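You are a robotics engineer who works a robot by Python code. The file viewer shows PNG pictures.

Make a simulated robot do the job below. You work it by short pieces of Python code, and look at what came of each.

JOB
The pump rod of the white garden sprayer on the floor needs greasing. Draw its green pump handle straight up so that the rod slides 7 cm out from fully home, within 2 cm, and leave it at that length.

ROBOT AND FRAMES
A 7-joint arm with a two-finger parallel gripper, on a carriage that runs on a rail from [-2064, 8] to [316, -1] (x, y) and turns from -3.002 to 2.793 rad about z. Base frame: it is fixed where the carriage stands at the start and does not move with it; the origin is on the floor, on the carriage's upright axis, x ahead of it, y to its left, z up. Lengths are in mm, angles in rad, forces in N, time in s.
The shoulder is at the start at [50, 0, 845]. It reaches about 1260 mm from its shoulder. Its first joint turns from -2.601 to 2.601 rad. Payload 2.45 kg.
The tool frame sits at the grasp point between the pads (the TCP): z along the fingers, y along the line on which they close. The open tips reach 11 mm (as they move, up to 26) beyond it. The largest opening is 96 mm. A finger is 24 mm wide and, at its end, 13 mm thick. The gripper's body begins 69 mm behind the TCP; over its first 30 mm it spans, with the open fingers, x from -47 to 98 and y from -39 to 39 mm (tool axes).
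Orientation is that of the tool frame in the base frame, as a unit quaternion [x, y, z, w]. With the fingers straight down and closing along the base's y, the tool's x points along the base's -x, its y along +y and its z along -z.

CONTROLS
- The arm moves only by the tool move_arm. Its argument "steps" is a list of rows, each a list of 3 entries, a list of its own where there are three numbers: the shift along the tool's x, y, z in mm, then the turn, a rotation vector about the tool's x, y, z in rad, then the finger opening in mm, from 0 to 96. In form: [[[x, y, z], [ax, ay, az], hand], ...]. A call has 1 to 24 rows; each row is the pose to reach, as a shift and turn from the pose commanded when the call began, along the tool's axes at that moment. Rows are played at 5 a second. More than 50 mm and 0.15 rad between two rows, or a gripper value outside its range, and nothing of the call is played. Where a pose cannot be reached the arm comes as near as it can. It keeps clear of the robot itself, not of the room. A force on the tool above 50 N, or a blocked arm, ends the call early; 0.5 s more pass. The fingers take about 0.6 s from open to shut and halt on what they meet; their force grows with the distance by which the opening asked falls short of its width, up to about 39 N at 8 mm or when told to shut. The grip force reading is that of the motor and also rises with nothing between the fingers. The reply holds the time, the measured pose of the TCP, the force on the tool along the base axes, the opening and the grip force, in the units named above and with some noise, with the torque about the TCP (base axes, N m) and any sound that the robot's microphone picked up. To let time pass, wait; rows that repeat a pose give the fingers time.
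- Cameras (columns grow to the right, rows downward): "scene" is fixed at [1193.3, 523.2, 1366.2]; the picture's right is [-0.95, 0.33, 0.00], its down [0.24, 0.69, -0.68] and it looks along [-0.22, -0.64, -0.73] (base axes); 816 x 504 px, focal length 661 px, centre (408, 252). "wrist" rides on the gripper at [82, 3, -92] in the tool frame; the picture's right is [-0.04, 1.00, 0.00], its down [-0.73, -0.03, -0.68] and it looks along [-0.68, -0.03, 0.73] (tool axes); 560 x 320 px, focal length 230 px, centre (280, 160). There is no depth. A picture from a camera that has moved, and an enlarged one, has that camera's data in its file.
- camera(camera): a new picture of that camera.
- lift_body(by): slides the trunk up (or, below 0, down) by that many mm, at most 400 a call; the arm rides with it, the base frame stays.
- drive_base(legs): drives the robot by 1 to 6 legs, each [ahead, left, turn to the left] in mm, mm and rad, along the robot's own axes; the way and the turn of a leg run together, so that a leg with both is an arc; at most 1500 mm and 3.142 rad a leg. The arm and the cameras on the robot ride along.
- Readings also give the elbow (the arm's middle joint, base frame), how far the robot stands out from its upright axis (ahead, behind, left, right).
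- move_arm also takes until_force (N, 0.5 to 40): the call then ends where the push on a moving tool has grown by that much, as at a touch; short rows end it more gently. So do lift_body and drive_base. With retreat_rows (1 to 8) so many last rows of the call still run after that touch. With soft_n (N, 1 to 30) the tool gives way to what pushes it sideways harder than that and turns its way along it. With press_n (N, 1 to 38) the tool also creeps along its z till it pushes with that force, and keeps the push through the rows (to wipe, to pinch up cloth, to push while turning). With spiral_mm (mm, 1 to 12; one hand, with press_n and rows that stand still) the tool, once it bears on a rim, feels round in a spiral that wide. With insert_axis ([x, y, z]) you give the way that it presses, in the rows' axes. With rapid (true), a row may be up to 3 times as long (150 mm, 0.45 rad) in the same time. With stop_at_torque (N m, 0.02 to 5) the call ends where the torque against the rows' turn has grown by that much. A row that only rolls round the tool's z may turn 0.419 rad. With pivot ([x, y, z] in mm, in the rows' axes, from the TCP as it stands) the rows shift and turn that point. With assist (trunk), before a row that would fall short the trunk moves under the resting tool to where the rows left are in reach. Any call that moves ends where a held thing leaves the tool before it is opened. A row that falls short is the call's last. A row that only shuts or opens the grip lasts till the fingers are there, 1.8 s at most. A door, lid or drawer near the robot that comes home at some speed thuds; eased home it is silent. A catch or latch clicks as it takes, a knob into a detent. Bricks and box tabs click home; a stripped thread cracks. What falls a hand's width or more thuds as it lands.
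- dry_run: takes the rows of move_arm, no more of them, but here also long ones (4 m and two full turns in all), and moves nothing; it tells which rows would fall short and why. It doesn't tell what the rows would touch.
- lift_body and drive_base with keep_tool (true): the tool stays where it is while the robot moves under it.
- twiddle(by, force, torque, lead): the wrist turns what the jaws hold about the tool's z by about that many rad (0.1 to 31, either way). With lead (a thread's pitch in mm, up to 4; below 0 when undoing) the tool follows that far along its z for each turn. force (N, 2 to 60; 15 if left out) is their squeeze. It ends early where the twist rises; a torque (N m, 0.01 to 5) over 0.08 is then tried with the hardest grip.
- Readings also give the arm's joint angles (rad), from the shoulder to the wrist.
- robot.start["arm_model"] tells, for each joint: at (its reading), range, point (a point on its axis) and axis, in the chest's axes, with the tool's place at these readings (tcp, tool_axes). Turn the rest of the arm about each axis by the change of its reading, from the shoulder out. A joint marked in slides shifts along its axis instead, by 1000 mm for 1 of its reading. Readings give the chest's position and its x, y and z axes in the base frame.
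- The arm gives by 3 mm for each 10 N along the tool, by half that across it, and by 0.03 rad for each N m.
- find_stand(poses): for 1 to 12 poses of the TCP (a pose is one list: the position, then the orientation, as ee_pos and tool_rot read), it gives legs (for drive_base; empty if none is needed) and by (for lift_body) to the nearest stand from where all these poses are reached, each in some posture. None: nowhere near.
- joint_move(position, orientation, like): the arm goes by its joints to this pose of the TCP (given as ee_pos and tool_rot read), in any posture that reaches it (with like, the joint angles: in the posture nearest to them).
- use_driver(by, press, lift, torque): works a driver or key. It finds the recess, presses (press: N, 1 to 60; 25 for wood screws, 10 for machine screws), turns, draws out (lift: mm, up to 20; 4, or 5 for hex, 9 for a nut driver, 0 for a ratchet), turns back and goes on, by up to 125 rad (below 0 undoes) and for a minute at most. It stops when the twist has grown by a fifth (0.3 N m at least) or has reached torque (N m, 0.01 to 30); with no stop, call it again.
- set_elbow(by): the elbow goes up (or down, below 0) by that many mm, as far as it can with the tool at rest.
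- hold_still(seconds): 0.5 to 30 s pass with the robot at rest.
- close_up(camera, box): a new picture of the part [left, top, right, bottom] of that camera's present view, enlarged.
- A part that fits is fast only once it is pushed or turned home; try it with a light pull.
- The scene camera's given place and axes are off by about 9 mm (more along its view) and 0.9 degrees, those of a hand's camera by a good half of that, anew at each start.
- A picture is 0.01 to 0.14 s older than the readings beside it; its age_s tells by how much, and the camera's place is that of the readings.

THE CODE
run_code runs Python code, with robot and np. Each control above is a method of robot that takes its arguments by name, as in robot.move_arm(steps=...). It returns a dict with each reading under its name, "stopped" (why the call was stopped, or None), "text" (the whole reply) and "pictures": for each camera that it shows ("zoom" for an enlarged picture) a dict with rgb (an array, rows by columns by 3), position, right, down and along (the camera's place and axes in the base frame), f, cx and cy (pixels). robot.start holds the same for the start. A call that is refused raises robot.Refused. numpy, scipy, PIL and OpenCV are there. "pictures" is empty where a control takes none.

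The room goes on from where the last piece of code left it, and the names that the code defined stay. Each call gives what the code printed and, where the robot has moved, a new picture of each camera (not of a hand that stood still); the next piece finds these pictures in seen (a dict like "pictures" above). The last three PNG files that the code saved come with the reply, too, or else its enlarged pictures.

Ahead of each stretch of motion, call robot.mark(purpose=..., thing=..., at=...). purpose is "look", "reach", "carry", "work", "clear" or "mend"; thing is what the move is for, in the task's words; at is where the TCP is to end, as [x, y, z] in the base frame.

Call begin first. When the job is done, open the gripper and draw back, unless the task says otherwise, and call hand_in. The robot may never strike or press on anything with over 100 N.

Request:
begin()

```text
The code runs in /workdir/runs/start0.
time_s: 0.0
ee_pos: [718.4, 250.1, 772.6]
tool_rot: [0.0, 1.0, 0.0, 0.0]
force: [-0.2, 0.2, -0.2]
wrist_torque: [0.0, 0.02, 0.0]
opening: 96.4
finger_force: 0.0
joint angles: [-0.358, 1.77, 0.12, 0.148, 0.0, -1.77, 0.358]
elbow: [626.4, 216.6, 968.4]
trunk travel left (down, up): [-350.0, 360.0]
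robot x, y, heading: [0.2, -1.6, 0.001]
stands out: [767.0, 2275.0, 320.0, 219.0]
chest position: [0.6, -0.7, 844.7]
chest axes: [[1.0, 0.0, 0.0], [0.0, 1.0, 0.0], [0.0, 0.0, 1.0]]
at 0 s; pictures: scene, wrist
```

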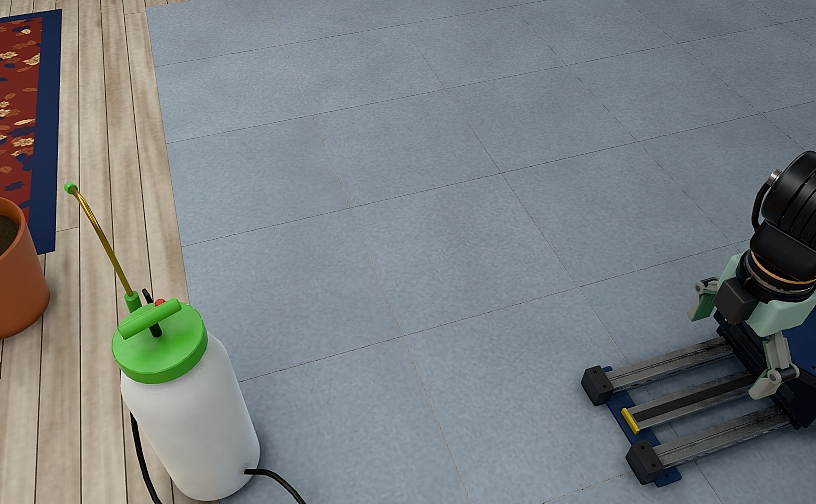

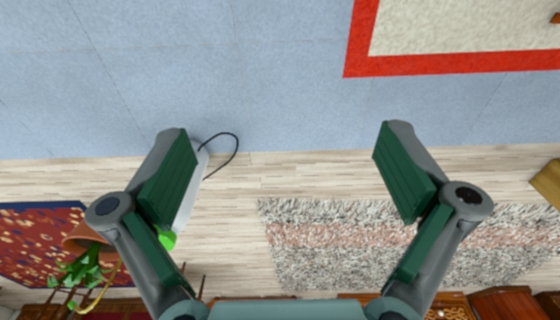

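```python
import numpy as np
from PIL import Image
s=robot.start
print(s.keys())
for k,v in s['pictures'].items():
    print(k,{a:b for a,b in v.items() if a!='rgb'})
print(s['arm_model'])
r=robot.close_up(camera='scene',box=[90,265,230,395])
print({a:b for a,b in r['pictures']['zoom'].items() if a!='rgb'})
Image.fromarray(r['pictures']['zoom']['rgb']).save('z1.png'); z1=r['pictures']['zoom']
r=robot.close_up(camera='scene',box=[30,160,340,504])
Image.fromarray(r['pictures']['zoom']['rgb']).save('z2.png'); z2=r['pictures']['zoom']
r=robot.close_up(camera='wrist',box=[50,110,260,320])
Image.fromarray(r['pictures']['zoom']['rgb']).save('z3.png'); z3=r['pictures']['zoom']
```

```text
dict_keys(['stopped', 'text', 'time_s', 'ee_pos', 'tool_rot', 'force', 'wrist_torque', 'opening', 'finger_force', 'joint angles', 'elbow', 'trunk travel left (down, up)', 'robot x, y, heading', 'stands out', 'chest position', 'chest axes', 'pictures', 'arm_model'])
scene {'position': array([1193.3,  523.2, 1366.2]), 'right': array([-0.9457,  0.325 ,  0.    ]), 'down': array([ 0.2385,  0.694 , -0.6794]), 'along': array([-0.2208, -0.6425, -0.7338]), 'f': 660.8, 'cx': 408.0, 'cy': 252.0, 'age_s': 0.08}
wrist {'position': array([637.3, 252.8, 864.8]), 'right': array([ 3.940e-02,  9.992e-01, -8.000e-04]), 'down': array([ 0.7337, -0.0285,  0.6788]), 'along': array([ 0.6783, -0.0273, -0.7343]), 'f': 230.1, 'cx': 280.0, 'cy': 160.0, 'age_s': 0.04}
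{'at': [-0.35762, 1.77046, 0.12043, 0.14835, 0.0, -1.77046, 0.35762], 'range': [[-2.56563, 2.56563], [0.66323, 2.40855], [0.0, 0.29671], [0.0, 0.29671], [-2.86234, 2.86234], [-2.00713, 2.00713], [-3.00197, 3.00197]], 'point': [[50.0, 0.0, -130.0], [50.0, 0.0, 0.0], [472.7, 158.0, 91.3], [627.3, 215.8, 124.7], [627.3, 215.8, 124.7], [719.1, 250.1, 144.5], [719.1, 250.1, 79.5]], 'axis': [[0.0, 0.0, -1.0], [0.3501, -0.9367, 0.0], [0.9181, 0.3431, 0.1983], [0.9181, 0.3431, 0.1983], [0.9181, 0.3431, 0.1983], [0.3501, -0.9367, 0.0], [0.0, -0.0001, -1.0]], 'slides': [False, False, True, True, False, False, False], 'tcp': [719.1, 250.1, -72.1], 'tool_axes': [[-1.0, 0.0, 0.0], [0.0, 1.0, -0.0001], [0.0, -0.0001, -1.0]]}
{'position': array([1193.3,  523.2, 1366.2]), 'right': array([-0.9457,  0.325 ,  0.    ]), 'down': array([ 0.2385,  0.694 , -0.6794]), 'along': array([-0.2208, -0.6425, -0.7338]), 'f': 2561.7, 'cx': 1369.5, 'cy': -50.4, 'age_s': 0.08}
at 0 s; pictures: z1.png, z2.png, z3.png
```

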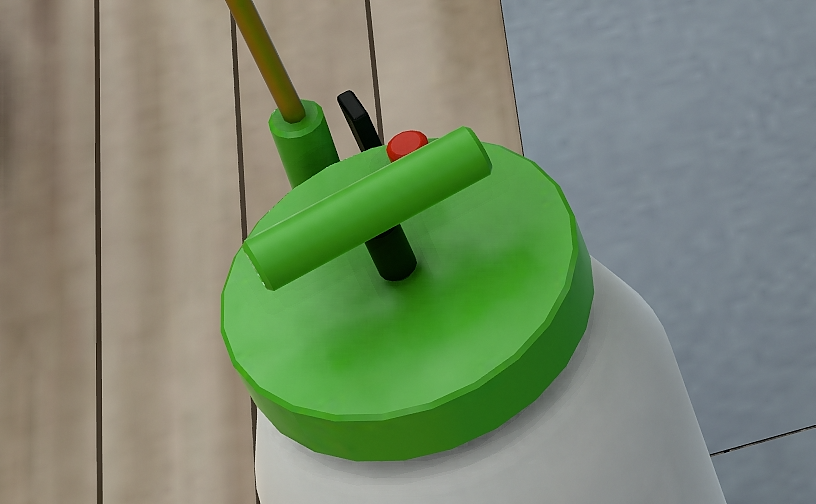

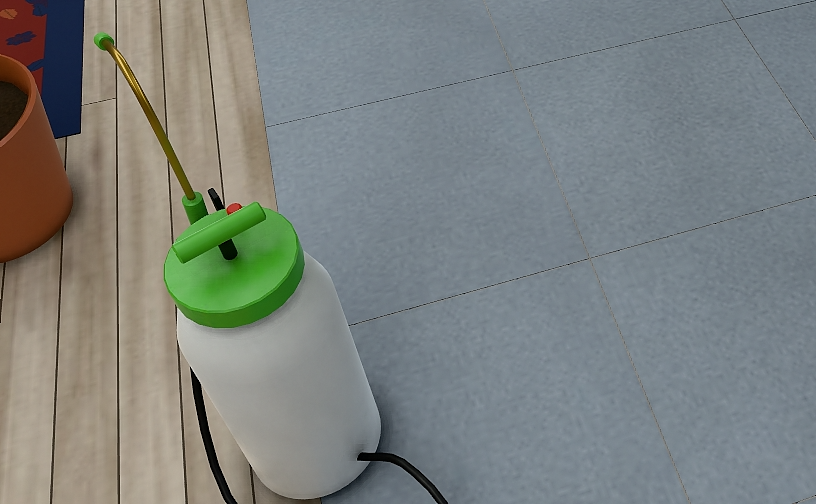

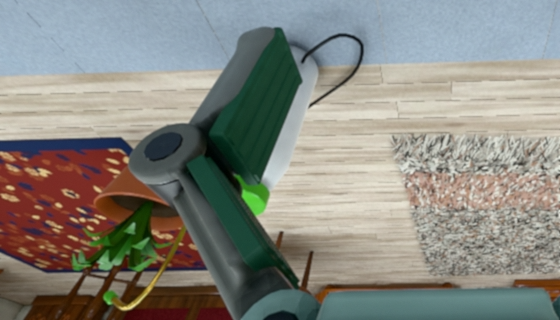

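```python
def ray(p,u,v):
    d=np.array(p['along'])+np.array(p['right'])*(u-p['cx'])/p['f']+np.array(p['down'])*(v-p['cy'])/p['f']
    return np.array(p['position']),d/np.linalg.norm(d)
def atz(p,u,v,z):
    o,d=ray(p,u,v); return o+d*(z-o[2])/d[2]
def proj(p,X):
    q=np.array(X)-np.array(p['position']); z=q@np.array(p['along'])
    return np.array([p['cx']+p['f']*(q@np.array(p['right']))/z,p['cy']+p['f']*(q@np.array(p['down']))/z])
def tri(rs):
    A=np.zeros((3,3));b=np.zeros(3)
    for o,d in rs:
        M=np.eye(3)-np.outer(d,d);A+=M;b+=M@o
    X=np.linalg.solve(A,b)
    return X,[np.linalg.norm(np.cross(X-o,d)) for o,d in rs]
for uv in [(250,462),(270,490),(305,499),(345,485),(375,455),(381,425)]:
    print(uv,atz(z2,*uv,0))
for z in [350,400,450,500,550,600]:
    print(z,atz(z1,398,268,z),atz(z1,368,208,z))
print('hose',tri([ray(z2,361,456),ray(z3,303,60)]))
print('tip',tri([ray(z2,104,42),ray(z3,110,298)]))
r=robot.close_up(camera='scene',box=[110,280,200,350])
Image.fromarray(r['pictures']['zoom']['rgb']).save('z1.png'); z4=r['pictures']['zoom']
r=robot.close_up(camera='scene',box=[140,400,320,504])
Image.fromarray(r['pictures']['zoom']['rgb']).save('z2.png'); z5=r['pictures']['zoom']
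r=robot.close_up(camera='wrist',box=[130,190,230,270])
Image.fromarray(r['pictures']['zoom']['rgb']).save('z3.png'); z6=r['pictures']['zoom']
```

```text
(250, 462) [1476.2909635  -220.85988363    0.        ]
(270, 490) [1453.06948986 -168.76160201    0.        ]
(305, 499) [1407.26135165 -139.21053295    0.        ]
(345, 485) [1350.09987201 -141.1233764     0.        ]
(375, 455) [1301.23902081 -172.01352783    0.        ]
(381, 425) [1284.35049885 -216.03300336    0.        ]
350 [1401.31209324 -320.6823842   350.        ] [1412.38971404 -362.82765407  350.        ]
400 [1391.07729235 -279.16091283  400.        ] [1401.60986194 -319.23251266  400.        ]
450 [1380.84249147 -237.63944146  450.        ] [1390.83000985 -275.63737125  450.        ]
500 [1370.60769058 -196.11797008  500.        ] [1380.05015775 -232.04222983  500.        ]
550 [1360.37288969 -154.59649871  550.        ] [1369.27030565 -188.44708842  550.        ]
600 [1350.1380888  -113.07502733  600.        ] [1358.49045355 -144.85194701  600.        ]
hose (array([1317.22922417, -156.01448807,   39.74885537]), [np.float64(0.6999010677073699), np.float64(0.6999010677074066)])
tip (array([1453.03682301, -440.1722471 ,  636.98424359]), [np.float64(6.083512972022303), np.float64(6.083512972022303)])
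at 0 s; pictures: z1.png, z2.png, z3.png
```

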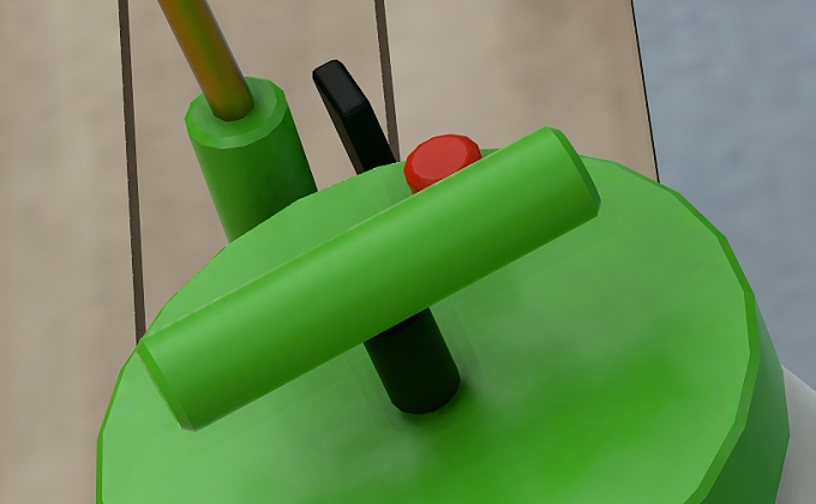

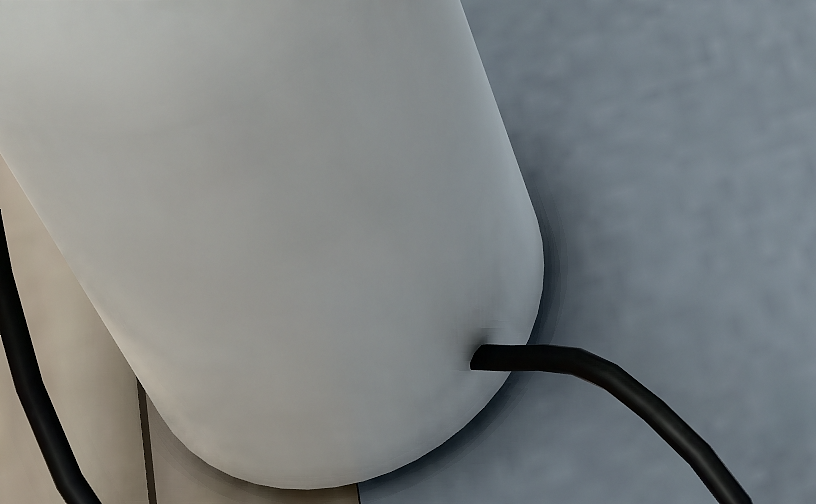

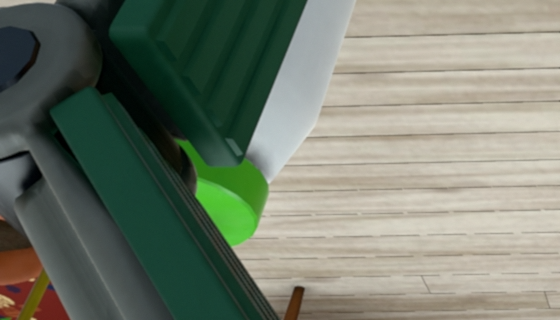

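```python
from scipy.optimize import least_squares
def circ(P):
    P=np.array(P)[:,:2];A=np.c_[2*P,np.ones(len(P))];s=np.linalg.lstsq(A,(P**2).sum(1),rcond=None)[0]
    R=np.sqrt(s[2]+s[0]**2+s[1]**2);return s[:2],R,np.abs(np.linalg.norm(P-s[:2],axis=1)-R).max()
base=[(175,435),(210,466),(255,484),(305,490),(358,483),(410,464),(460,430),(500,388),(530,335),(544,270)]
for z in (0,10,20): print('base',z,circ([atz(z5,*p,z) for p in base]))
cap=[(222,300),(225,345),(262,402),(335,420),(410,412),(480,382),(545,322),(578,240),(562,190),(522,157),(340,163),(290,193),(245,243)]
for z in (440,450,460,470): print('cap',z,circ([atz(z1,*p,z) for p in cap]))
for z in (490,500,510):
    a=atz(z4,166,386,z);b=atz(z4,577,170,z);print(z,a,b,(a+b)/2,np.linalg.norm(a-b),np.arctan2(*(a-b)[[1,0]]))
for z in (460,470,480): print('red',atz(z4,442,158,z))
for z in (400,430,460): print('wand',atz(z4,235,110,z),atz(z4,337,80,z))
print(robot.find_stand(poses=[[1380,-232,500,0,1,0,0],[1380,-232,650,0,1,0,0]]))
```

```text
base 0 (array([1378.99844468, -229.56755981]), np.float64(95.34191470485702), np.float64(0.2526985314696333))
base 10 (array([1377.63921145, -224.05762305]), np.float64(94.64405264443542), np.float64(0.2508488862699494))
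base 20 (array([1376.27997821, -218.5476863 ]), np.float64(93.94619058404894), np.float64(0.2489992410523456))
cap 440 (array([1382.32321563, -242.80390328]), np.float64(75.76893220555581), np.float64(2.5605659665062888))
cap 450 (array([1380.28236899, -234.53350916]), np.float64(74.95086988419332), np.float64(2.5329200372559626))
cap 460 (array([1378.24152235, -226.26311504]), np.float64(74.1328075628194), np.float64(2.5052741080171614))
cap 470 (array([1376.20067571, -217.99272092]), np.float64(73.3147452414439), np.float64(2.4776281787805345))
490 [1427.8155242  -224.46210494  490.        ] [1333.97684003 -257.59328392  490.        ] [1380.89618212 -241.02769443  490.        ] 99.51569558253541 0.3394029448423334
500 [1425.13901742 -215.92909758  500.        ] [1332.37130659 -248.68215309  500.        ] [1378.755162   -232.30562533  500.        ] 98.37993096735022 0.3394029448423355
510 [1422.46251064 -207.39609022  510.        ] [1330.76577315 -239.77102225  510.        ] [1376.61414189 -223.58355623  510.        ] 97.24416635216494 0.3394029448423344
red [1369.38930254 -298.75363375  460.        ]
red [1367.44614096 -289.68330012  470.        ]
red [1365.50297938 -280.61296648  480.        ]
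wand [1430.79633182 -387.14138163  400.        ] [1404.92347012 -388.94492865  400.        ]
wand [1423.42219608 -358.87576224  430.        ] [1398.35267308 -360.62331009  430.        ]
wand [1416.04806034 -330.61014286  460.        ] [1391.78187604 -332.30169152  460.        ]
{'stopped': None, 'text': 'legs: None\nby: None', 'legs': None, 'by': None, 'pictures': {}}
at 0 s; pictures: scene, wrist
```

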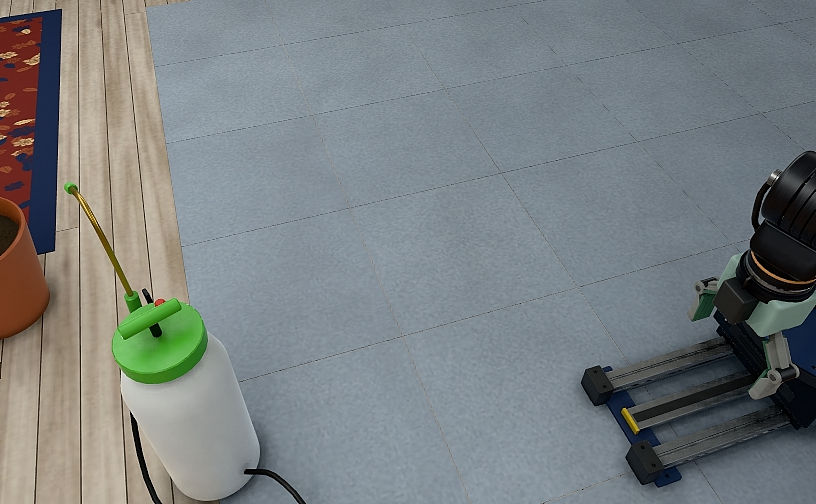

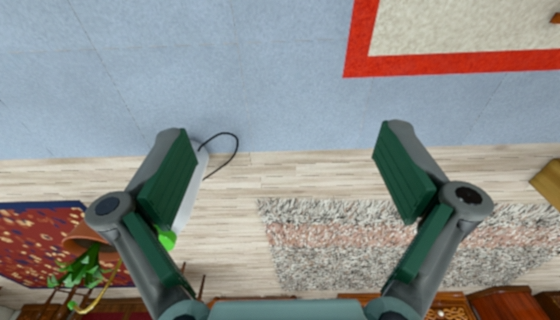

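```python
from scipy.spatial.transform import Rotation as Rot
def toolR(yaw,t):
    h=np.array([np.cos(yaw),np.sin(yaw),0]);up=np.array([0,0,1.])
    z=np.sin(t)*h-np.cos(t)*up; y=np.cross(up,h); x=np.cross(y,z)
    return Rot.from_matrix(np.c_[x,y,z])
H=np.array([1379,-232,500.])
for td in (5,10,15,20,25,30):
    q=list(toolR(0.34,np.radians(td)).as_quat())
    r=robot.find_stand(poses=[list(H+[0,0,-15])+q,list(H+[0,0,80])+q,list(H+[-30,-10,160])+q])
    print(td,r['text'].replace('\n',' | '))
```

```text
5 legs: None | by: None
10 legs: None | by: None
15 legs: None | by: None
20 legs: [[313.0, -1.3, 0.0]] | by: -100.0
25 legs: [[313.0, -1.3, 0.0]] | by: 0.0
30 legs: [[313.0, -1.3, 0.0]] | by: 0.0
at 0 s; pictures: scene, wrist
```

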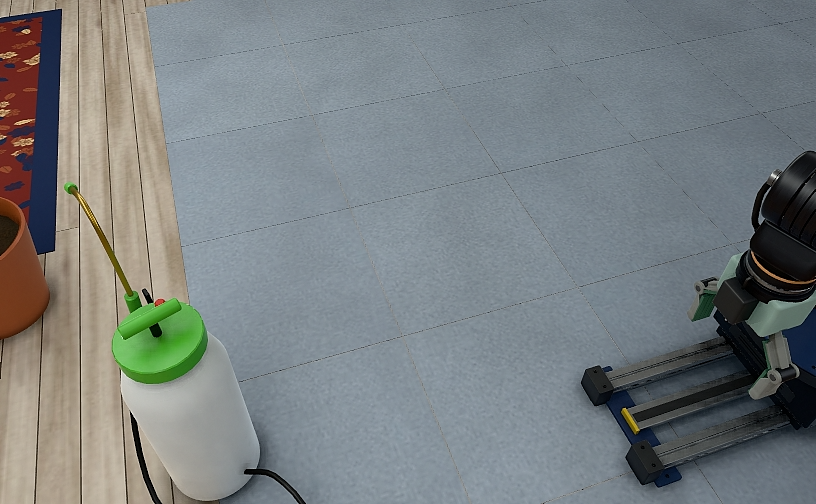

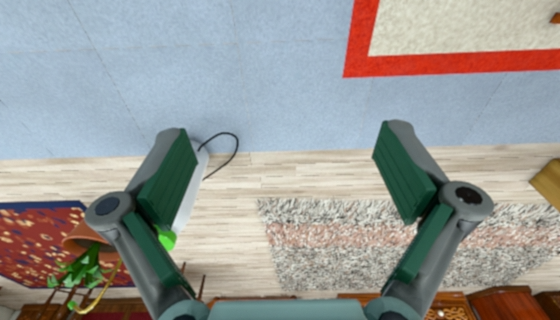

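```python
Rg=toolR(0.34,np.radians(25)); zt=Rg.as_matrix()[:,2]
pre=H-110*zt
robot.mark(purpose='reach',thing='green pump handle',at=[float(v) for v in pre])
r=robot.drive_base(legs=[[308,0,0]]); print(r['text'])
def rows_to(r,P,R,op,n=None,step=40,astep=0.12,op0=None,ease=True):
    p0=np.array(r['ee_pos']);R0=Rot.from_quat(r['tool_rot'])
    d=R0.inv().apply(np.array(P)-p0); w=(R0.inv()*R).as_rotvec()
    if n is None: n=int(max(1,np.ceil(np.linalg.norm(d)/step),np.ceil(np.linalg.norm(w)/astep)))
    if op0 is None: op0=op
    out=[]
    for i in range(1,n+1):
        s=i/n
        if ease: s=0.6*s+0.4*(3*s*s-2*s**3)
        out.append([[float(v) for v in d*s],[float(v) for v in w*s],float(op0+(op-op0)*s)])
    return out
rows=rows_to(r,pre,Rg,60,op0=96,step=36)
print(len(rows),robot.dry_run(steps=rows)['text'])
```

```text
time_s: 2.2
ee_pos: [1025.6, 245.9, 772.9]
tool_rot: [0.001, 1.0, -0.001, -0.001]
force: [0.2, -0.6, -1.2]
wrist_torque: [0.03, 0.0, 0.0]
opening: 96.4
finger_force: 0.1
joint angles: [-0.358, 1.77, 0.12, 0.148, 0.0, -1.772, 0.358]
elbow: [933.3, 212.4, 969.5]
trunk travel left (down, up): [-350.0, 360.0]
robot x, y, heading: [305.8, -4.0, -0.001]
stands out: [767.0, 2580.0, 320.0, 218.0]
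chest position: [305.9, -0.7, 844.4]
chest axes: [[1.0, -0.0029, -0.0001], [0.0029, 1.0, 0.0], [0.0001, 0.0, 1.0]]
17 every row is in reach
at 2 s; pictures: scene, wrist
```

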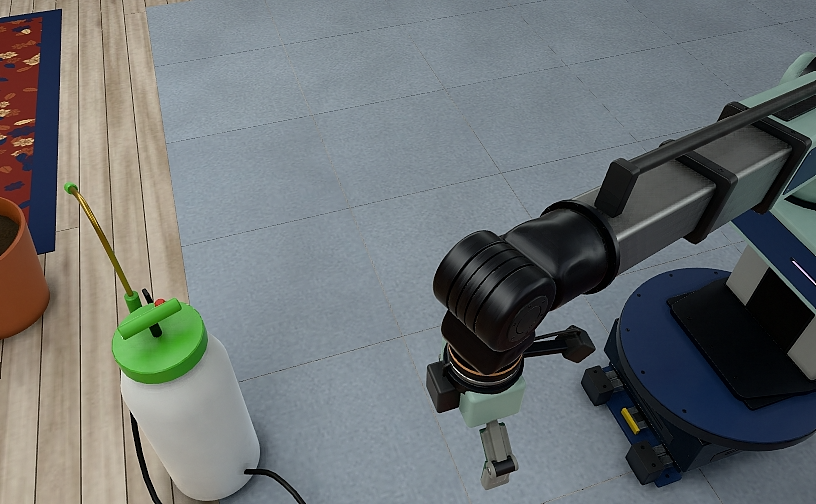

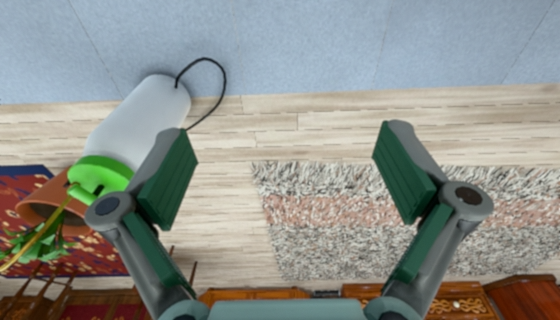

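```python
w1=seen['wrist']
c=robot.close_up(camera='wrist',box=[40,140,160,230]); z7=c['pictures']['zoom']
Image.fromarray(z7['rgb']).save('z1.png')
print(proj(z7,H),proj(z7,[1379,-230,455]))
print(tri([ray(z2,361,456),ray(w1,176,85)]))
```

```text
[264.61155709 194.06731794] [302.69140481 146.42347499]
(array([1320.28366647, -173.02146566,    7.05096061]), [np.float64(0.4828635957478598), np.float64(0.48286359574780846)])
at 2 s; pictures: z1.png
```

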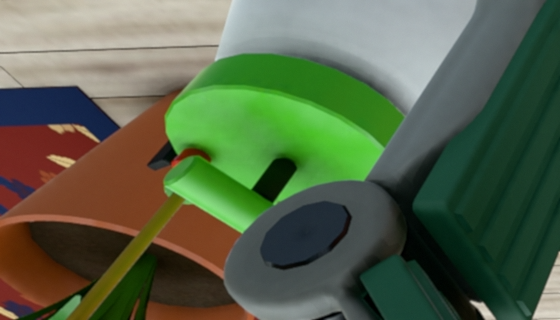

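```python
print('stem foot',tri([ray(z4,425,388),ray(z7,283,167)]))
print('bar end',tri([ray(z4,577,170),ray(z7,178,177)]))
print('red',tri([ray(z4,442,158),ray(z7,190,160)]))
for z in (440,455,470,485): print(z,atz(z7,283,167,z),atz(z4,425,388,z))
```

```text
stem foot (array([1373.90461749, -221.51765083,  478.12093342]), [np.float64(5.4896970358290496), np.float64(5.489697035829175)])
bar end (array([1326.06266316, -232.03814124,  527.10028013]), [np.float64(6.151382676779312), np.float64(6.151382676779335)])
red (array([1365.01256978, -287.20722884,  477.481934  ]), [np.float64(3.479008983643144), np.float64(3.479008983643134)])
440 [1417.95879397 -276.59455391  440.        ] [1382.93065365 -246.48736002  440.        ]
455 [1401.24384588 -258.05268758  455.        ] [1379.8595461 -234.0221145  455.       ]
470 [1384.52889778 -239.51082126  470.        ] [1376.78843856 -221.55686898  470.        ]
485 [1367.81394968 -220.96895493  485.        ] [1373.71733102 -209.09162346  485.        ]
at 2 s; pictures: none, as the robot has not moved
```

```python
H=np.array([1376,-222,515.]); pre=H-110*zt
robot.mark(purpose='reach',thing='green pump handle',at=[float(v) for v in pre])
rows=rows_to(r,pre,Rg,60,op0=96,step=36)
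r=robot.move_arm(steps=rows); print(r['text'])
w2=r['pictures']['wrist']
c=robot.close_up(camera='wrist',box=[180,30,380,200]); z8=c['pictures']['zoom']
Image.fromarray(z8['rgb']).save('z1.png')
c=robot.close_up(camera='scene',box=[60,180,300,400]); z9=c['pictures']['zoom']
Image.fromarray(z9['rgb']).save('z2.png')
```

```text
time_s: 6.4
ee_pos: [1330.9, -236.4, 615.0]
tool_rot: [-0.164, 0.962, 0.039, 0.214]
force: [0.3, 0.3, -0.4]
wrist_torque: [0.02, -0.04, 0.01]
opening: 59.5
finger_force: 0.1
joint angles: [0.288, 1.534, 0.222, 0.246, 0.276, -1.187, -0.689]
elbow: [1147.4, -240.1, 811.0]
joints allow a turn about the tool's z of: [3.665, -2.269]
trunk travel left (down, up): [-350.0, 360.0]
robot x, y, heading: [306.4, -2.8, -0.003]
stands out: [1058.0, 2581.0, 304.0, 317.0]
chest position: [306.4, -0.7, 844.4]
chest axes: [[1.0, -0.003, 0.0], [0.003, 1.0, 0.0], [0.0, 0.0, 1.0]]
Traceback (most recent call last):
  File "code8", line 5, in <module>
    w2=r['pictures']['wrist']
       ~~~~~~~~~~~~~^^^^^^^^^
KeyError: 'wrist'
at 6 s; pictures: scene, wrist
```

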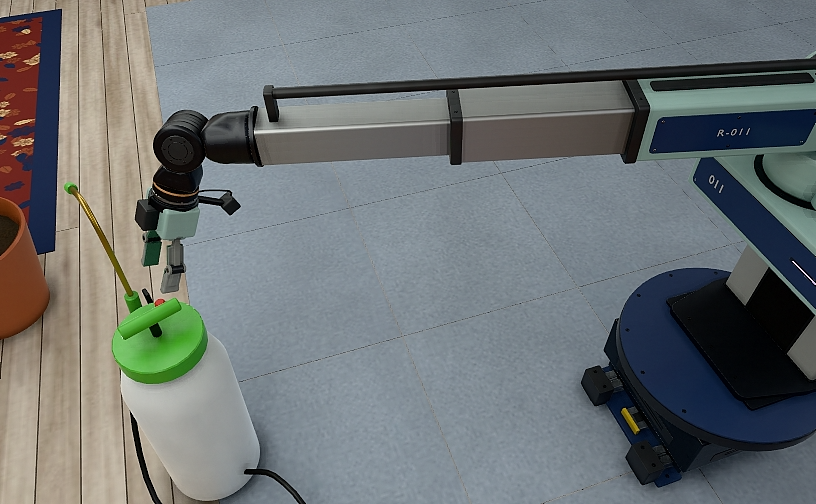

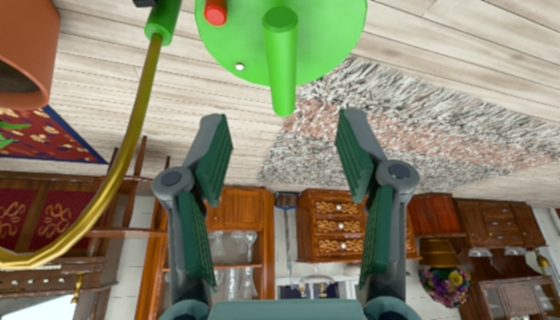

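```python
w2=seen['wrist']; print({a:b for a,b in w2.items() if a!='rgb'})
c=robot.close_up(camera='wrist',box=[180,0,390,130]); z8=c['pictures']['zoom']
Image.fromarray(z8['rgb']).save('z1.png')
c=robot.close_up(camera='scene',box=[90,220,250,350]); z9=c['pictures']['zoom']
Image.fromarray(z9['rgb']).save('z2.png')
print(proj(z9,r['ee_pos']),proj(z8,H))
```

```text
{'position': array([1222.8, -274. ,  664.5]), 'right': array([-0.2981,  0.9543,  0.0193]), 'down': array([0.3638, 0.0949, 0.9266]), 'along': array([ 0.8825,  0.2832, -0.3756]), 'f': 230.1, 'cx': 280.0, 'cy': 160.0, 'age_s': 0.032}
[373.45473082 164.7779762 ] [270.63903128 179.80961999]
at 6 s; pictures: z1.png, z2.png
```

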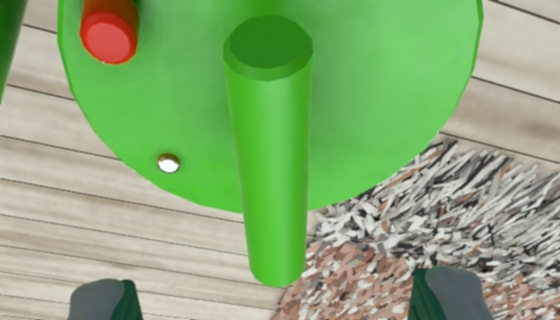

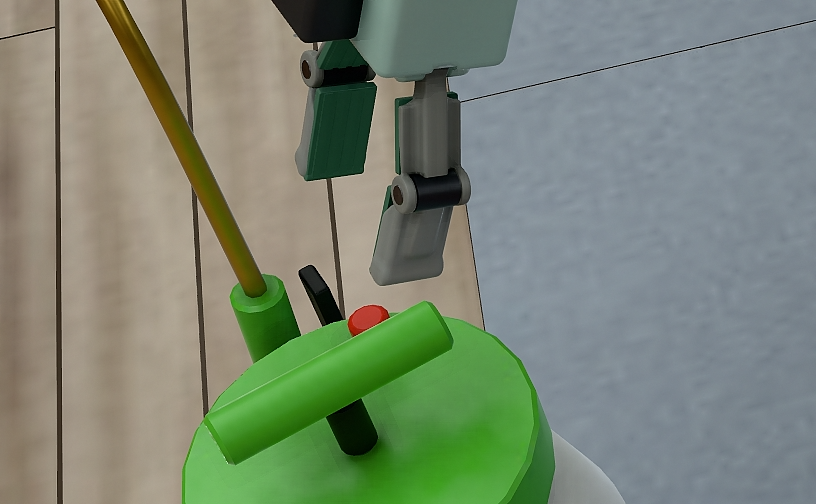

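```python
Rc=Rot.from_quat(r['tool_rot']);p=np.array(r['ee_pos'])
for L in (15,20,25):
  print(L,[proj(z9,p+Rc.apply([x,y,L])).round() for y in (-30,30) for x in (-12,12)],[proj(z8,p+Rc.apply([x,y,L])).round() for y in (-30,30) for x in (-12,12)])
for off in [(0,0),(10,15),(11,20)]:
    o=np.array(off)
    a=tri([ray(z9,*(np.array([440,322])-o)),ray(z8,268,42)])
    b=tri([ray(z9,*(np.array([218,441])-o)),ray(z8,277,263)])
    rd=tri([ray(z9,*(np.array([368,318])-o)),ray(z8,108,38)])
    print(off,a,b,rd,(a[0]+b[0])/2,np.linalg.norm(a[0]-b[0]),sep='\n  ')
c=robot.close_up(camera='wrist',box=[205,40,275,90]); Image.fromarray(c['pictures']['zoom']['rgb']).save('z1.png')
c=robot.close_up(camera='scene',box=[130,225,200,300]); z10=c['pictures']['zoom'];Image.fromarray(z10['rgb']).save('z2.png')
print([proj(z10,p+Rc.apply([x,y,20])).round() for y in (-30,30,43) for x in (-12,12)])
```

```text
15 [array([307., 155.]), array([366., 148.]), array([370., 245.]), array([429., 236.])] [array([163., 380.]), array([145., 300.]), array([399., 373.]), array([412., 292.])]
20 [array([305., 165.]), array([364., 158.]), array([368., 255.]), array([427., 246.])] [array([165., 367.]), array([149., 288.]), array([396., 361.]), array([408., 280.])]
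25 [array([304., 175.]), array([362., 167.]), array([366., 265.]), array([425., 256.])] [array([168., 355.]), array([152., 277.]), array([393., 349.]), array([404., 269.])]
(0, 0)
  (array([1329.52514289, -238.30352488,  511.97453422]), [np.float64(1.3051459231115872), np.float64(1.305145923111583)])
  (array([1422.34878345, -203.69792028,  515.3587878 ]), [np.float64(0.9159399064063152), np.float64(0.9159399064064028)])
  (array([1366.1007305 , -282.81940864,  477.45040148]), [np.float64(0.02951787044944852), np.float64(0.029517870449782945)])
  [1375.93696317 -221.00072258  513.66666101]
  99.1222946146168
(10, 15)
  (array([1329.08176427, -240.43565176,  517.64495904]), [np.float64(4.385217550739827), np.float64(4.385217550740108)])
  (array([1422.20424044, -206.17885889,  519.05760937]), [np.float64(2.4636733103000963), np.float64(2.4636733102999413)])
  (array([1365.59120113, -284.23833348,  483.27844366]), [np.float64(3.4962876462464783), np.float64(3.4962876462462384)])
  [1375.64300236 -223.30725532  518.3512842 ]
  99.23365864458093
(11, 20)
  (array([1328.363414  , -241.05668267,  519.65053649]), [np.float64(4.974358862444288), np.float64(4.974358862444023)])
  (array([1421.50978786, -206.96928703,  520.39415253]), [np.float64(3.2324027785880505), np.float64(3.232402778587937)])
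  (array([1364.71990841, -284.4887341 ,  485.52767961]), [np.float64(4.252020901500476), np.float64(4.252020901500627)])
  [1374.93660093 -224.01298485  520.02234451]
  99.1904757063687
[array([264., 253.]), array([365., 239.]), array([373., 409.]), array([475., 392.]), array([397., 444.]), array([500., 426.])]
at 6 s; pictures: z1.png, z2.png
```

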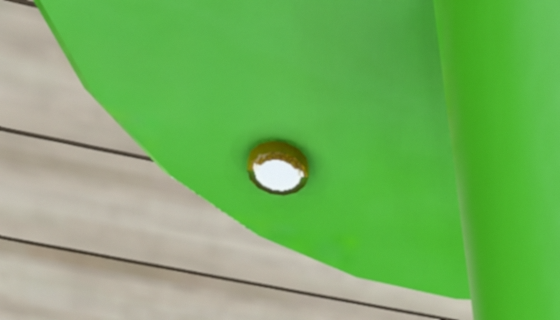

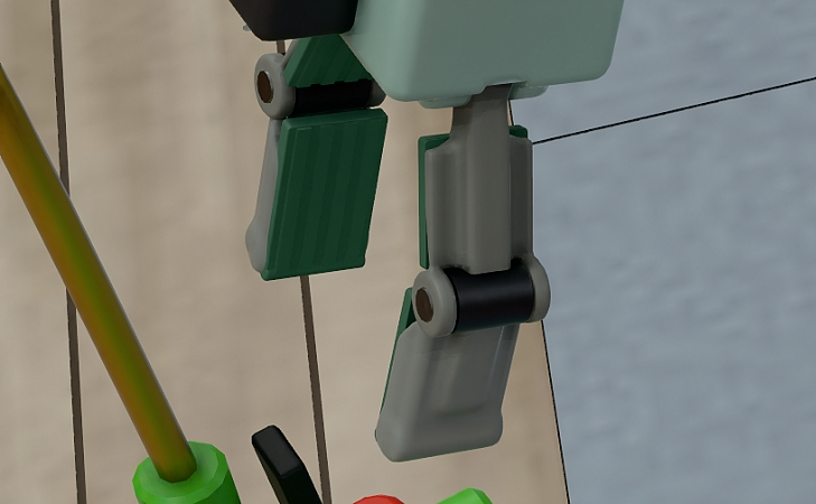

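```python
c=robot.close_up(camera='scene',box=[135,312,180,344]); z11=c['pictures']['zoom']
im=z11['rgb'].astype(float)/255
Image.fromarray((im**0.5*255).astype(np.uint8)).save('z1.png')
print(z11['f'])
# cap circle from wrist view
capw=[(58,25),(68,75),(92,128),(135,172),(185,201),(238,212),(320,208),(385,183),(438,135),(470,75),(482,15)]
for z in (460,465,470,475,480): print(z,circ([atz(z8,*q,z) for q in capw]),circ([atz(z1,q[0]-7,q[1]-12,z) for q in cap]))
```

```text
10407.0
460 (array([1379.8088576 , -219.69594605]), np.float64(81.48359589635821), np.float64(1.104709828649007)) (array([1380.5954773 , -233.74501489]), np.float64(74.54517627274305), np.float64(2.472917217191892))
465 (array([1375.97001023, -221.02367353]), np.float64(79.4913319380053), np.float64(1.0776998083815954)) (array([1379.56206592, -229.56853611]), np.float64(74.13386984882835), np.float64(2.4592727831855257))
470 (array([1372.13116285, -222.35140101]), np.float64(77.49906797968119), np.float64(1.0506897881408577)) (array([1378.52865455, -225.39205732]), np.float64(73.72256342488637), np.float64(2.4456283492078086))
475 (array([1368.29231548, -223.67912849]), np.float64(75.50680402133432), np.float64(1.0236797678741283)) (array([1377.49524318, -221.21557854]), np.float64(73.3112570009698), np.float64(2.4319839152033325))
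480 (array([1364.4534681 , -225.00685597]), np.float64(73.5145400629617), np.float64(0.9966697475977782)) (array([1376.4618318 , -217.03909975]), np.float64(72.8999505770221), np.float64(2.418339481233332))
at 6 s; pictures: z1.png
```

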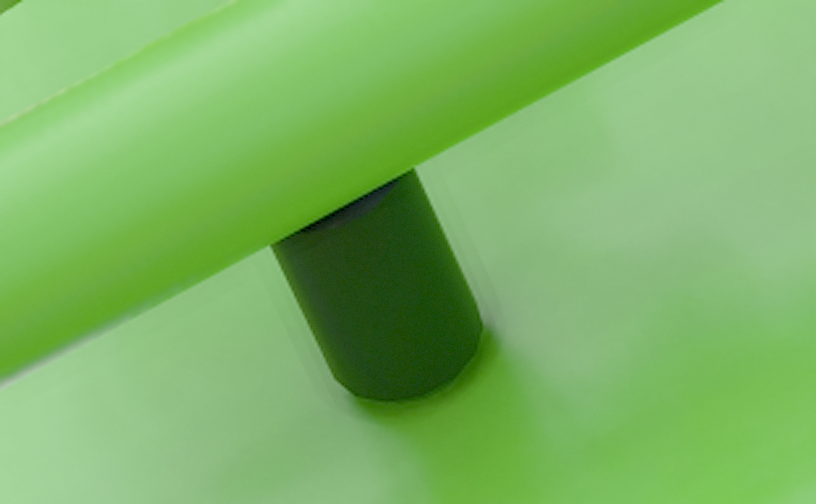

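```python
H=np.array([1375.5,-221.3,516.]); Rg=toolR(0.35,np.radians(25)); zt=Rg.as_matrix()[:,2]
robot.mark(purpose='reach',thing='green pump handle',at=[float(v) for v in H])
rows=rows_to(r,H,Rg,50,op0=60,n=6)
print(robot.dry_run(steps=rows)['text'])
r=robot.move_arm(steps=rows); print(r['text'])
c=robot.close_up(camera='wrist',box=[160,60,400,240]); z12=c['pictures']['zoom']
Image.fromarray(z12['rgb']).save('z1.png')
c=robot.close_up(camera='scene',box=[90,250,230,390]); z13=c['pictures']['zoom']
Image.fromarray(z13['rgb']).save('z2.png')
```

```text
every row is in reach
time_s: 8.4
ee_pos: [1377.0, -221.6, 514.8]
tool_rot: [-0.171, 0.962, 0.036, 0.21]
force: [-0.3, 0.7, 0.0]
wrist_torque: [-0.04, 0.03, 0.02]
opening: 49.8
finger_force: 0.1
joint angles: [0.26, 1.433, 0.248, 0.271, 0.272, -1.087, -0.698]
elbow: [1194.1, -225.1, 723.8]
joints allow a turn about the tool's z of: [3.665, -2.269]
trunk travel left (down, up): [-350.0, 360.0]
robot x, y, heading: [306.4, -2.8, -0.003]
stands out: [1104.0, 2581.0, 304.0, 301.0]
chest position: [306.4, -0.7, 844.4]
chest axes: [[1.0, -0.003, 0.0], [0.003, 1.0, 0.0], [0.0, 0.0, 1.0]]
at 8 s; pictures: scene, wrist, z1.png, z2.png
```

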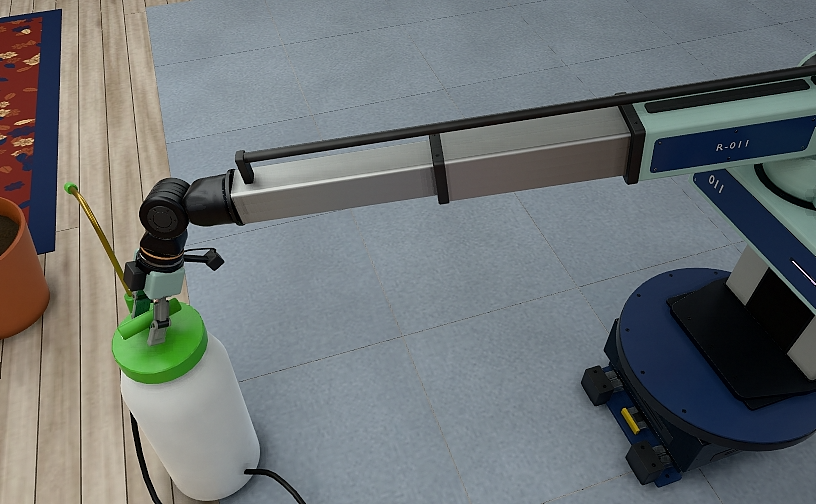

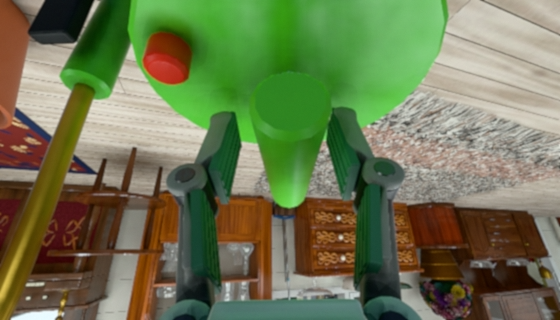

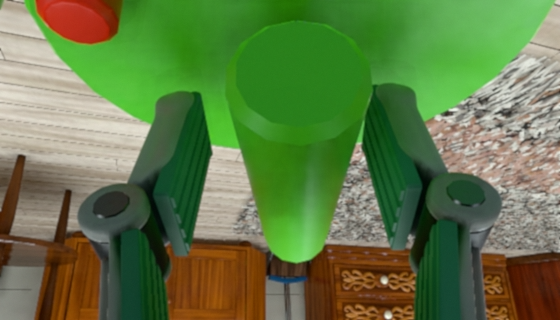

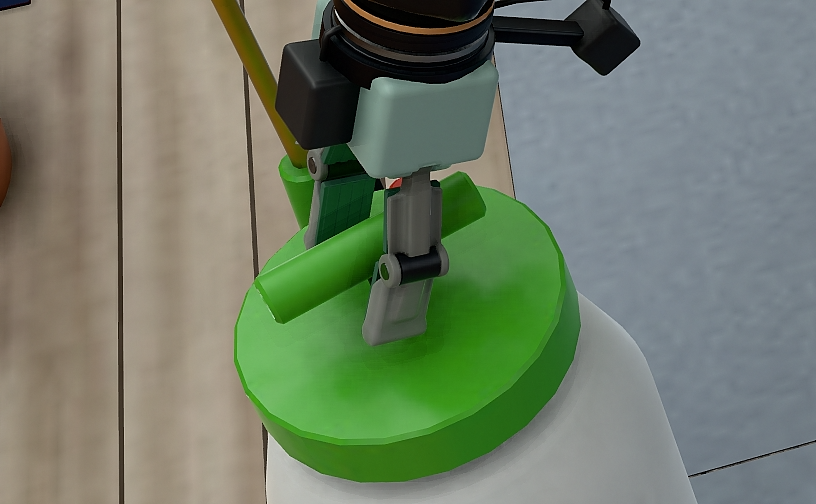

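```python
print(tri([ray(z8,268,42),ray(z12,299,72)]), tri([ray(z8,277,263),ray(z12,296,234)]))
robot.mark(purpose='reach',thing='green pump handle',at=[1376.3,-219.7,515])
r=robot.move_arm(steps=[[[0,2,0],[0,0,0],34],[[0,2,0],[0,0,0],0]]); print(r['text'])
c=robot.close_up(camera='scene',box=[90,250,230,390]); z14=c['pictures']['zoom']
Image.fromarray(z14['rgb']).save('z2.png')
```

```text
(array([1318.39601965, -240.47258439,  525.45112979]), [np.float64(0.7571686979328759), np.float64(0.7571686979328763)]) (array([1408.85561523, -208.09862392,  526.05645953]), [np.float64(0.9178111470620499), np.float64(0.9178111470621548)])
time_s: 9.1
ee_pos: [1375.5, -219.9, 515.2]
tool_rot: [-0.171, 0.962, 0.036, 0.21]
force: [-0.7, 1.8, 0.3]
wrist_torque: [-0.06, -0.11, -0.01]
opening: 22.7
finger_force: 38.8
joint angles: [0.258, 1.435, 0.246, 0.271, 0.272, -1.087, -0.696]
elbow: [1195.2, -224.8, 726.7]
joints allow a turn about the tool's z of: [3.665, -2.269]
trunk travel left (down, up): [-350.0, 360.0]
robot x, y, heading: [306.4, -2.8, -0.003]
stands out: [1099.0, 2581.0, 304.0, 299.0]
chest position: [306.4, -0.7, 844.4]
chest axes: [[1.0, -0.003, 0.0], [0.003, 1.0, 0.0], [0.0, 0.0, 1.0]]
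at 9 s; pictures: scene, wrist, z2.png
```

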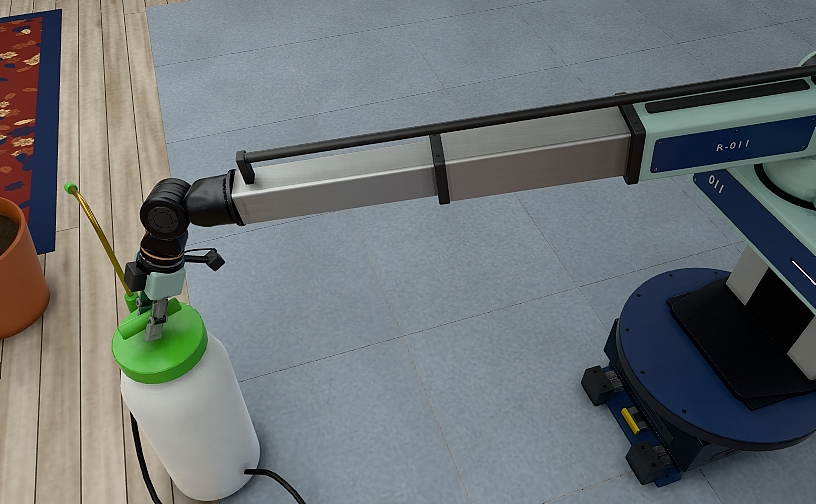

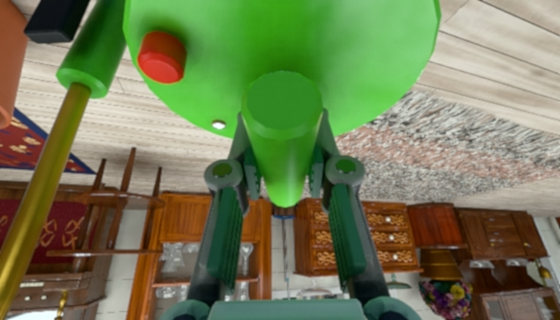

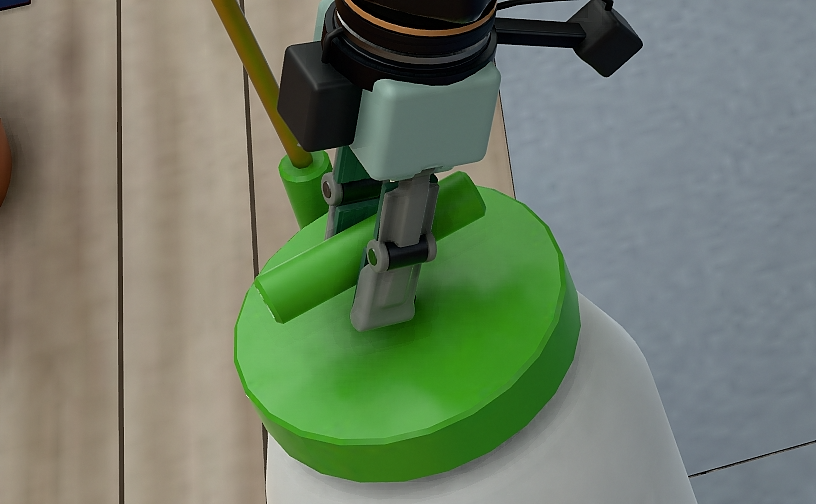

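```python
def vrows(r,dzs,op=0):
    R0=Rot.from_quat(r['tool_rot'])
    return [[[float(v) for v in R0.inv().apply([0,0,dz])],[0,0,0],op] for dz in dzs]
r_grip=r
robot.mark(purpose='work',thing='green pump handle (seat the rod fully home)',at=[1375.5,-219.9,509])
r=robot.move_arm(steps=vrows(r,[-2,-4,-6,-8]),until_force=18); print(r['text'])
c=robot.close_up(camera='scene',box=[90,250,230,390]); z15=c['pictures']['zoom']
Image.fromarray(z15['rgb']).save('z2.png')
```

```text
time_s: 10.2
ee_pos: [1375.5, -219.9, 515.0]
tool_rot: [-0.171, 0.962, 0.036, 0.21]
force: [-1.0, 1.9, 12.5]
wrist_torque: [0.14, 0.24, 0.12]
opening: 22.7
finger_force: 39.1
joint angles: [0.258, 1.433, 0.246, 0.271, 0.272, -1.087, -0.696]
elbow: [1194.2, -223.8, 722.3]
joints allow a turn about the tool's z of: [3.665, -2.269]
trunk travel left (down, up): [-350.0, 360.0]
robot x, y, heading: [306.4, -2.8, -0.003]
stands out: [1099.0, 2581.0, 305.0, 299.0]
chest position: [305.4, -0.5, 844.6]
chest axes: [[1.0, -0.0029, 0.0013], [0.0029, 1.0, -0.0003], [-0.0013, 0.0003, 1.0]]
at 10 s; pictures: scene, wrist, z2.png
```

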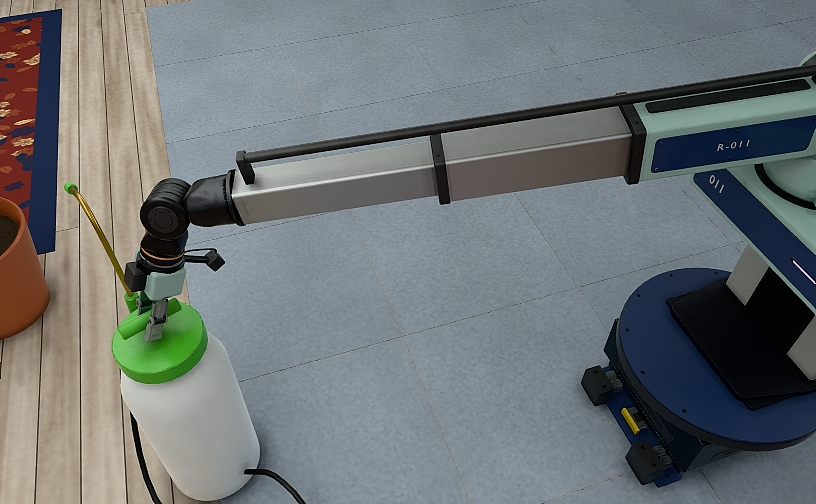

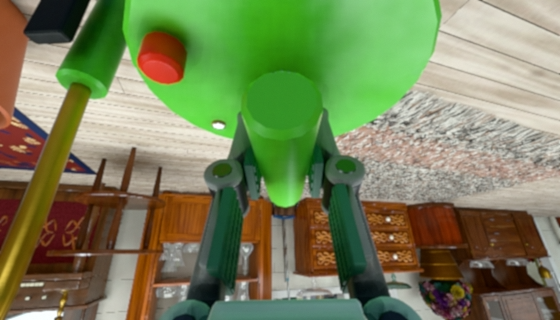

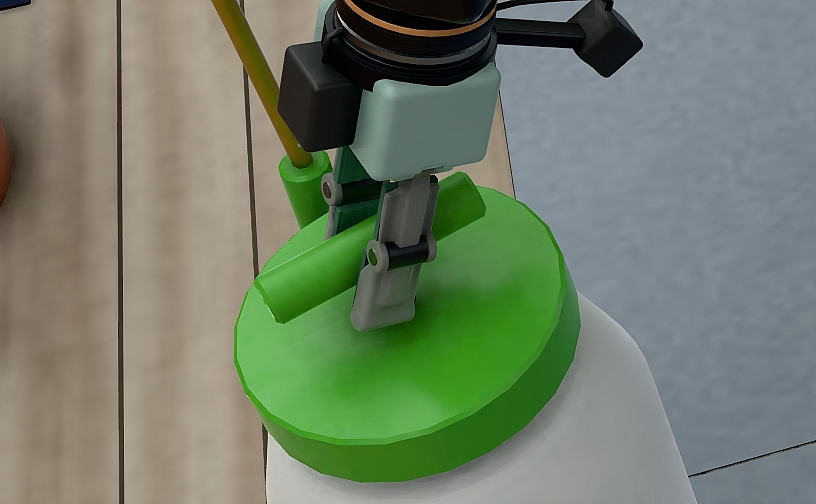

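```python
robot.mark(purpose='work',thing='green pump handle',at=[1375.5,-219.9,585])
r=robot.move_arm(steps=vrows(r,[5,10,15,20,25,30,35]),until_force=38); print(r['text'])
c=robot.close_up(camera='scene',box=[90,250,230,390]); z16=c['pictures']['zoom']
Image.fromarray(z16['rgb']).save('z2.png')
```

```text
time_s: 12.2
ee_pos: [1376.3, -220.3, 542.0]
tool_rot: [-0.171, 0.962, 0.036, 0.21]
force: [-0.9, -0.2, -3.6]
wrist_torque: [0.04, -0.02, 0.06]
opening: 22.7
finger_force: 39.0
joint angles: [0.258, 1.463, 0.244, 0.267, 0.269, -1.114, -0.688]
elbow: [1193.8, -225.6, 747.7]
joints allow a turn about the tool's z of: [3.665, -2.269]
trunk travel left (down, up): [-350.0, 360.0]
robot x, y, heading: [306.4, -2.8, -0.003]
stands out: [1099.0, 2581.0, 304.0, 299.0]
chest position: [306.5, -0.7, 844.1]
chest axes: [[1.0, -0.003, -0.0003], [0.003, 1.0, 0.0001], [0.0003, -0.0001, 1.0]]
at 12 s; pictures: scene, wrist, z2.png
```

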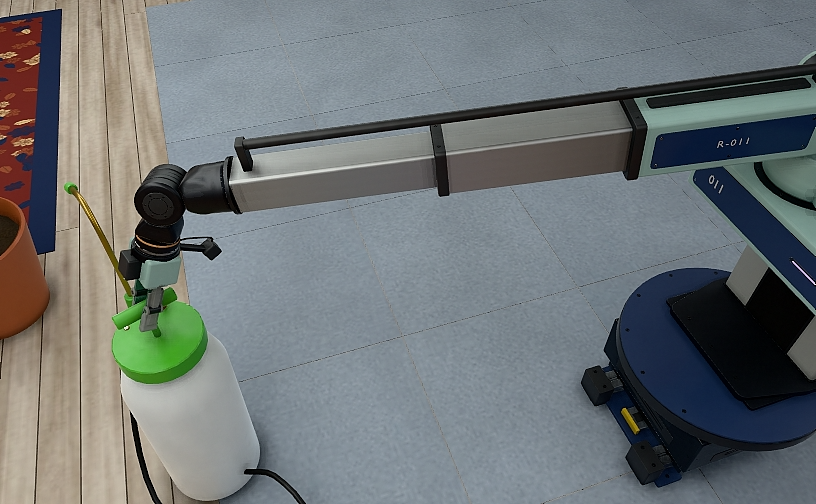

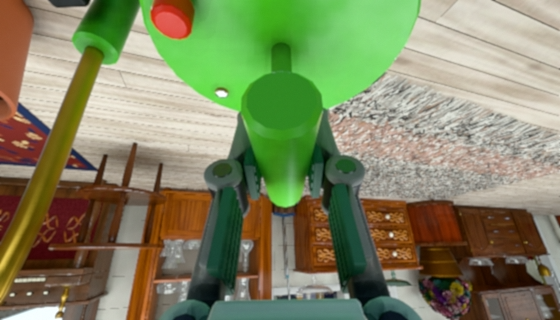

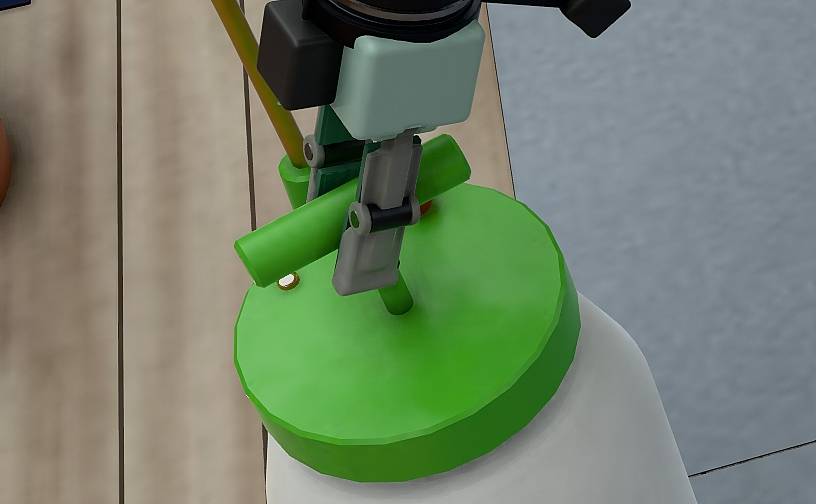

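```python
robot.mark(purpose='work',thing='green pump handle',at=[1375.5,-219.9,585])
r=robot.move_arm(steps=vrows(r,[7,16,26,35,41,43.5])); print(r['text'])
c=robot.close_up(camera='scene',box=[90,250,230,390]); z17=c['pictures']['zoom']
Image.fromarray(z17['rgb']).save('z2.png')
```

```text
time_s: 14.0
ee_pos: [1375.3, -220.0, 585.5]
tool_rot: [-0.171, 0.962, 0.036, 0.21]
force: [-1.9, -0.4, -3.7]
wrist_torque: [-0.01, -0.04, -0.01]
opening: 22.7
finger_force: 38.6
joint angles: [0.258, 1.506, 0.243, 0.265, 0.262, -1.157, -0.675]
elbow: [1194.1, -226.1, 786.6]
joints allow a turn about the tool's z of: [3.665, -2.269]
trunk travel left (down, up): [-350.0, 360.0]
robot x, y, heading: [306.4, -2.8, -0.003]
stands out: [1099.0, 2581.0, 304.0, 299.0]
chest position: [306.5, -0.7, 844.1]
chest axes: [[1.0, -0.003, -0.0003], [0.003, 1.0, 0.0001], [0.0003, -0.0001, 1.0]]
at 14 s; pictures: scene, wrist, z2.png
```

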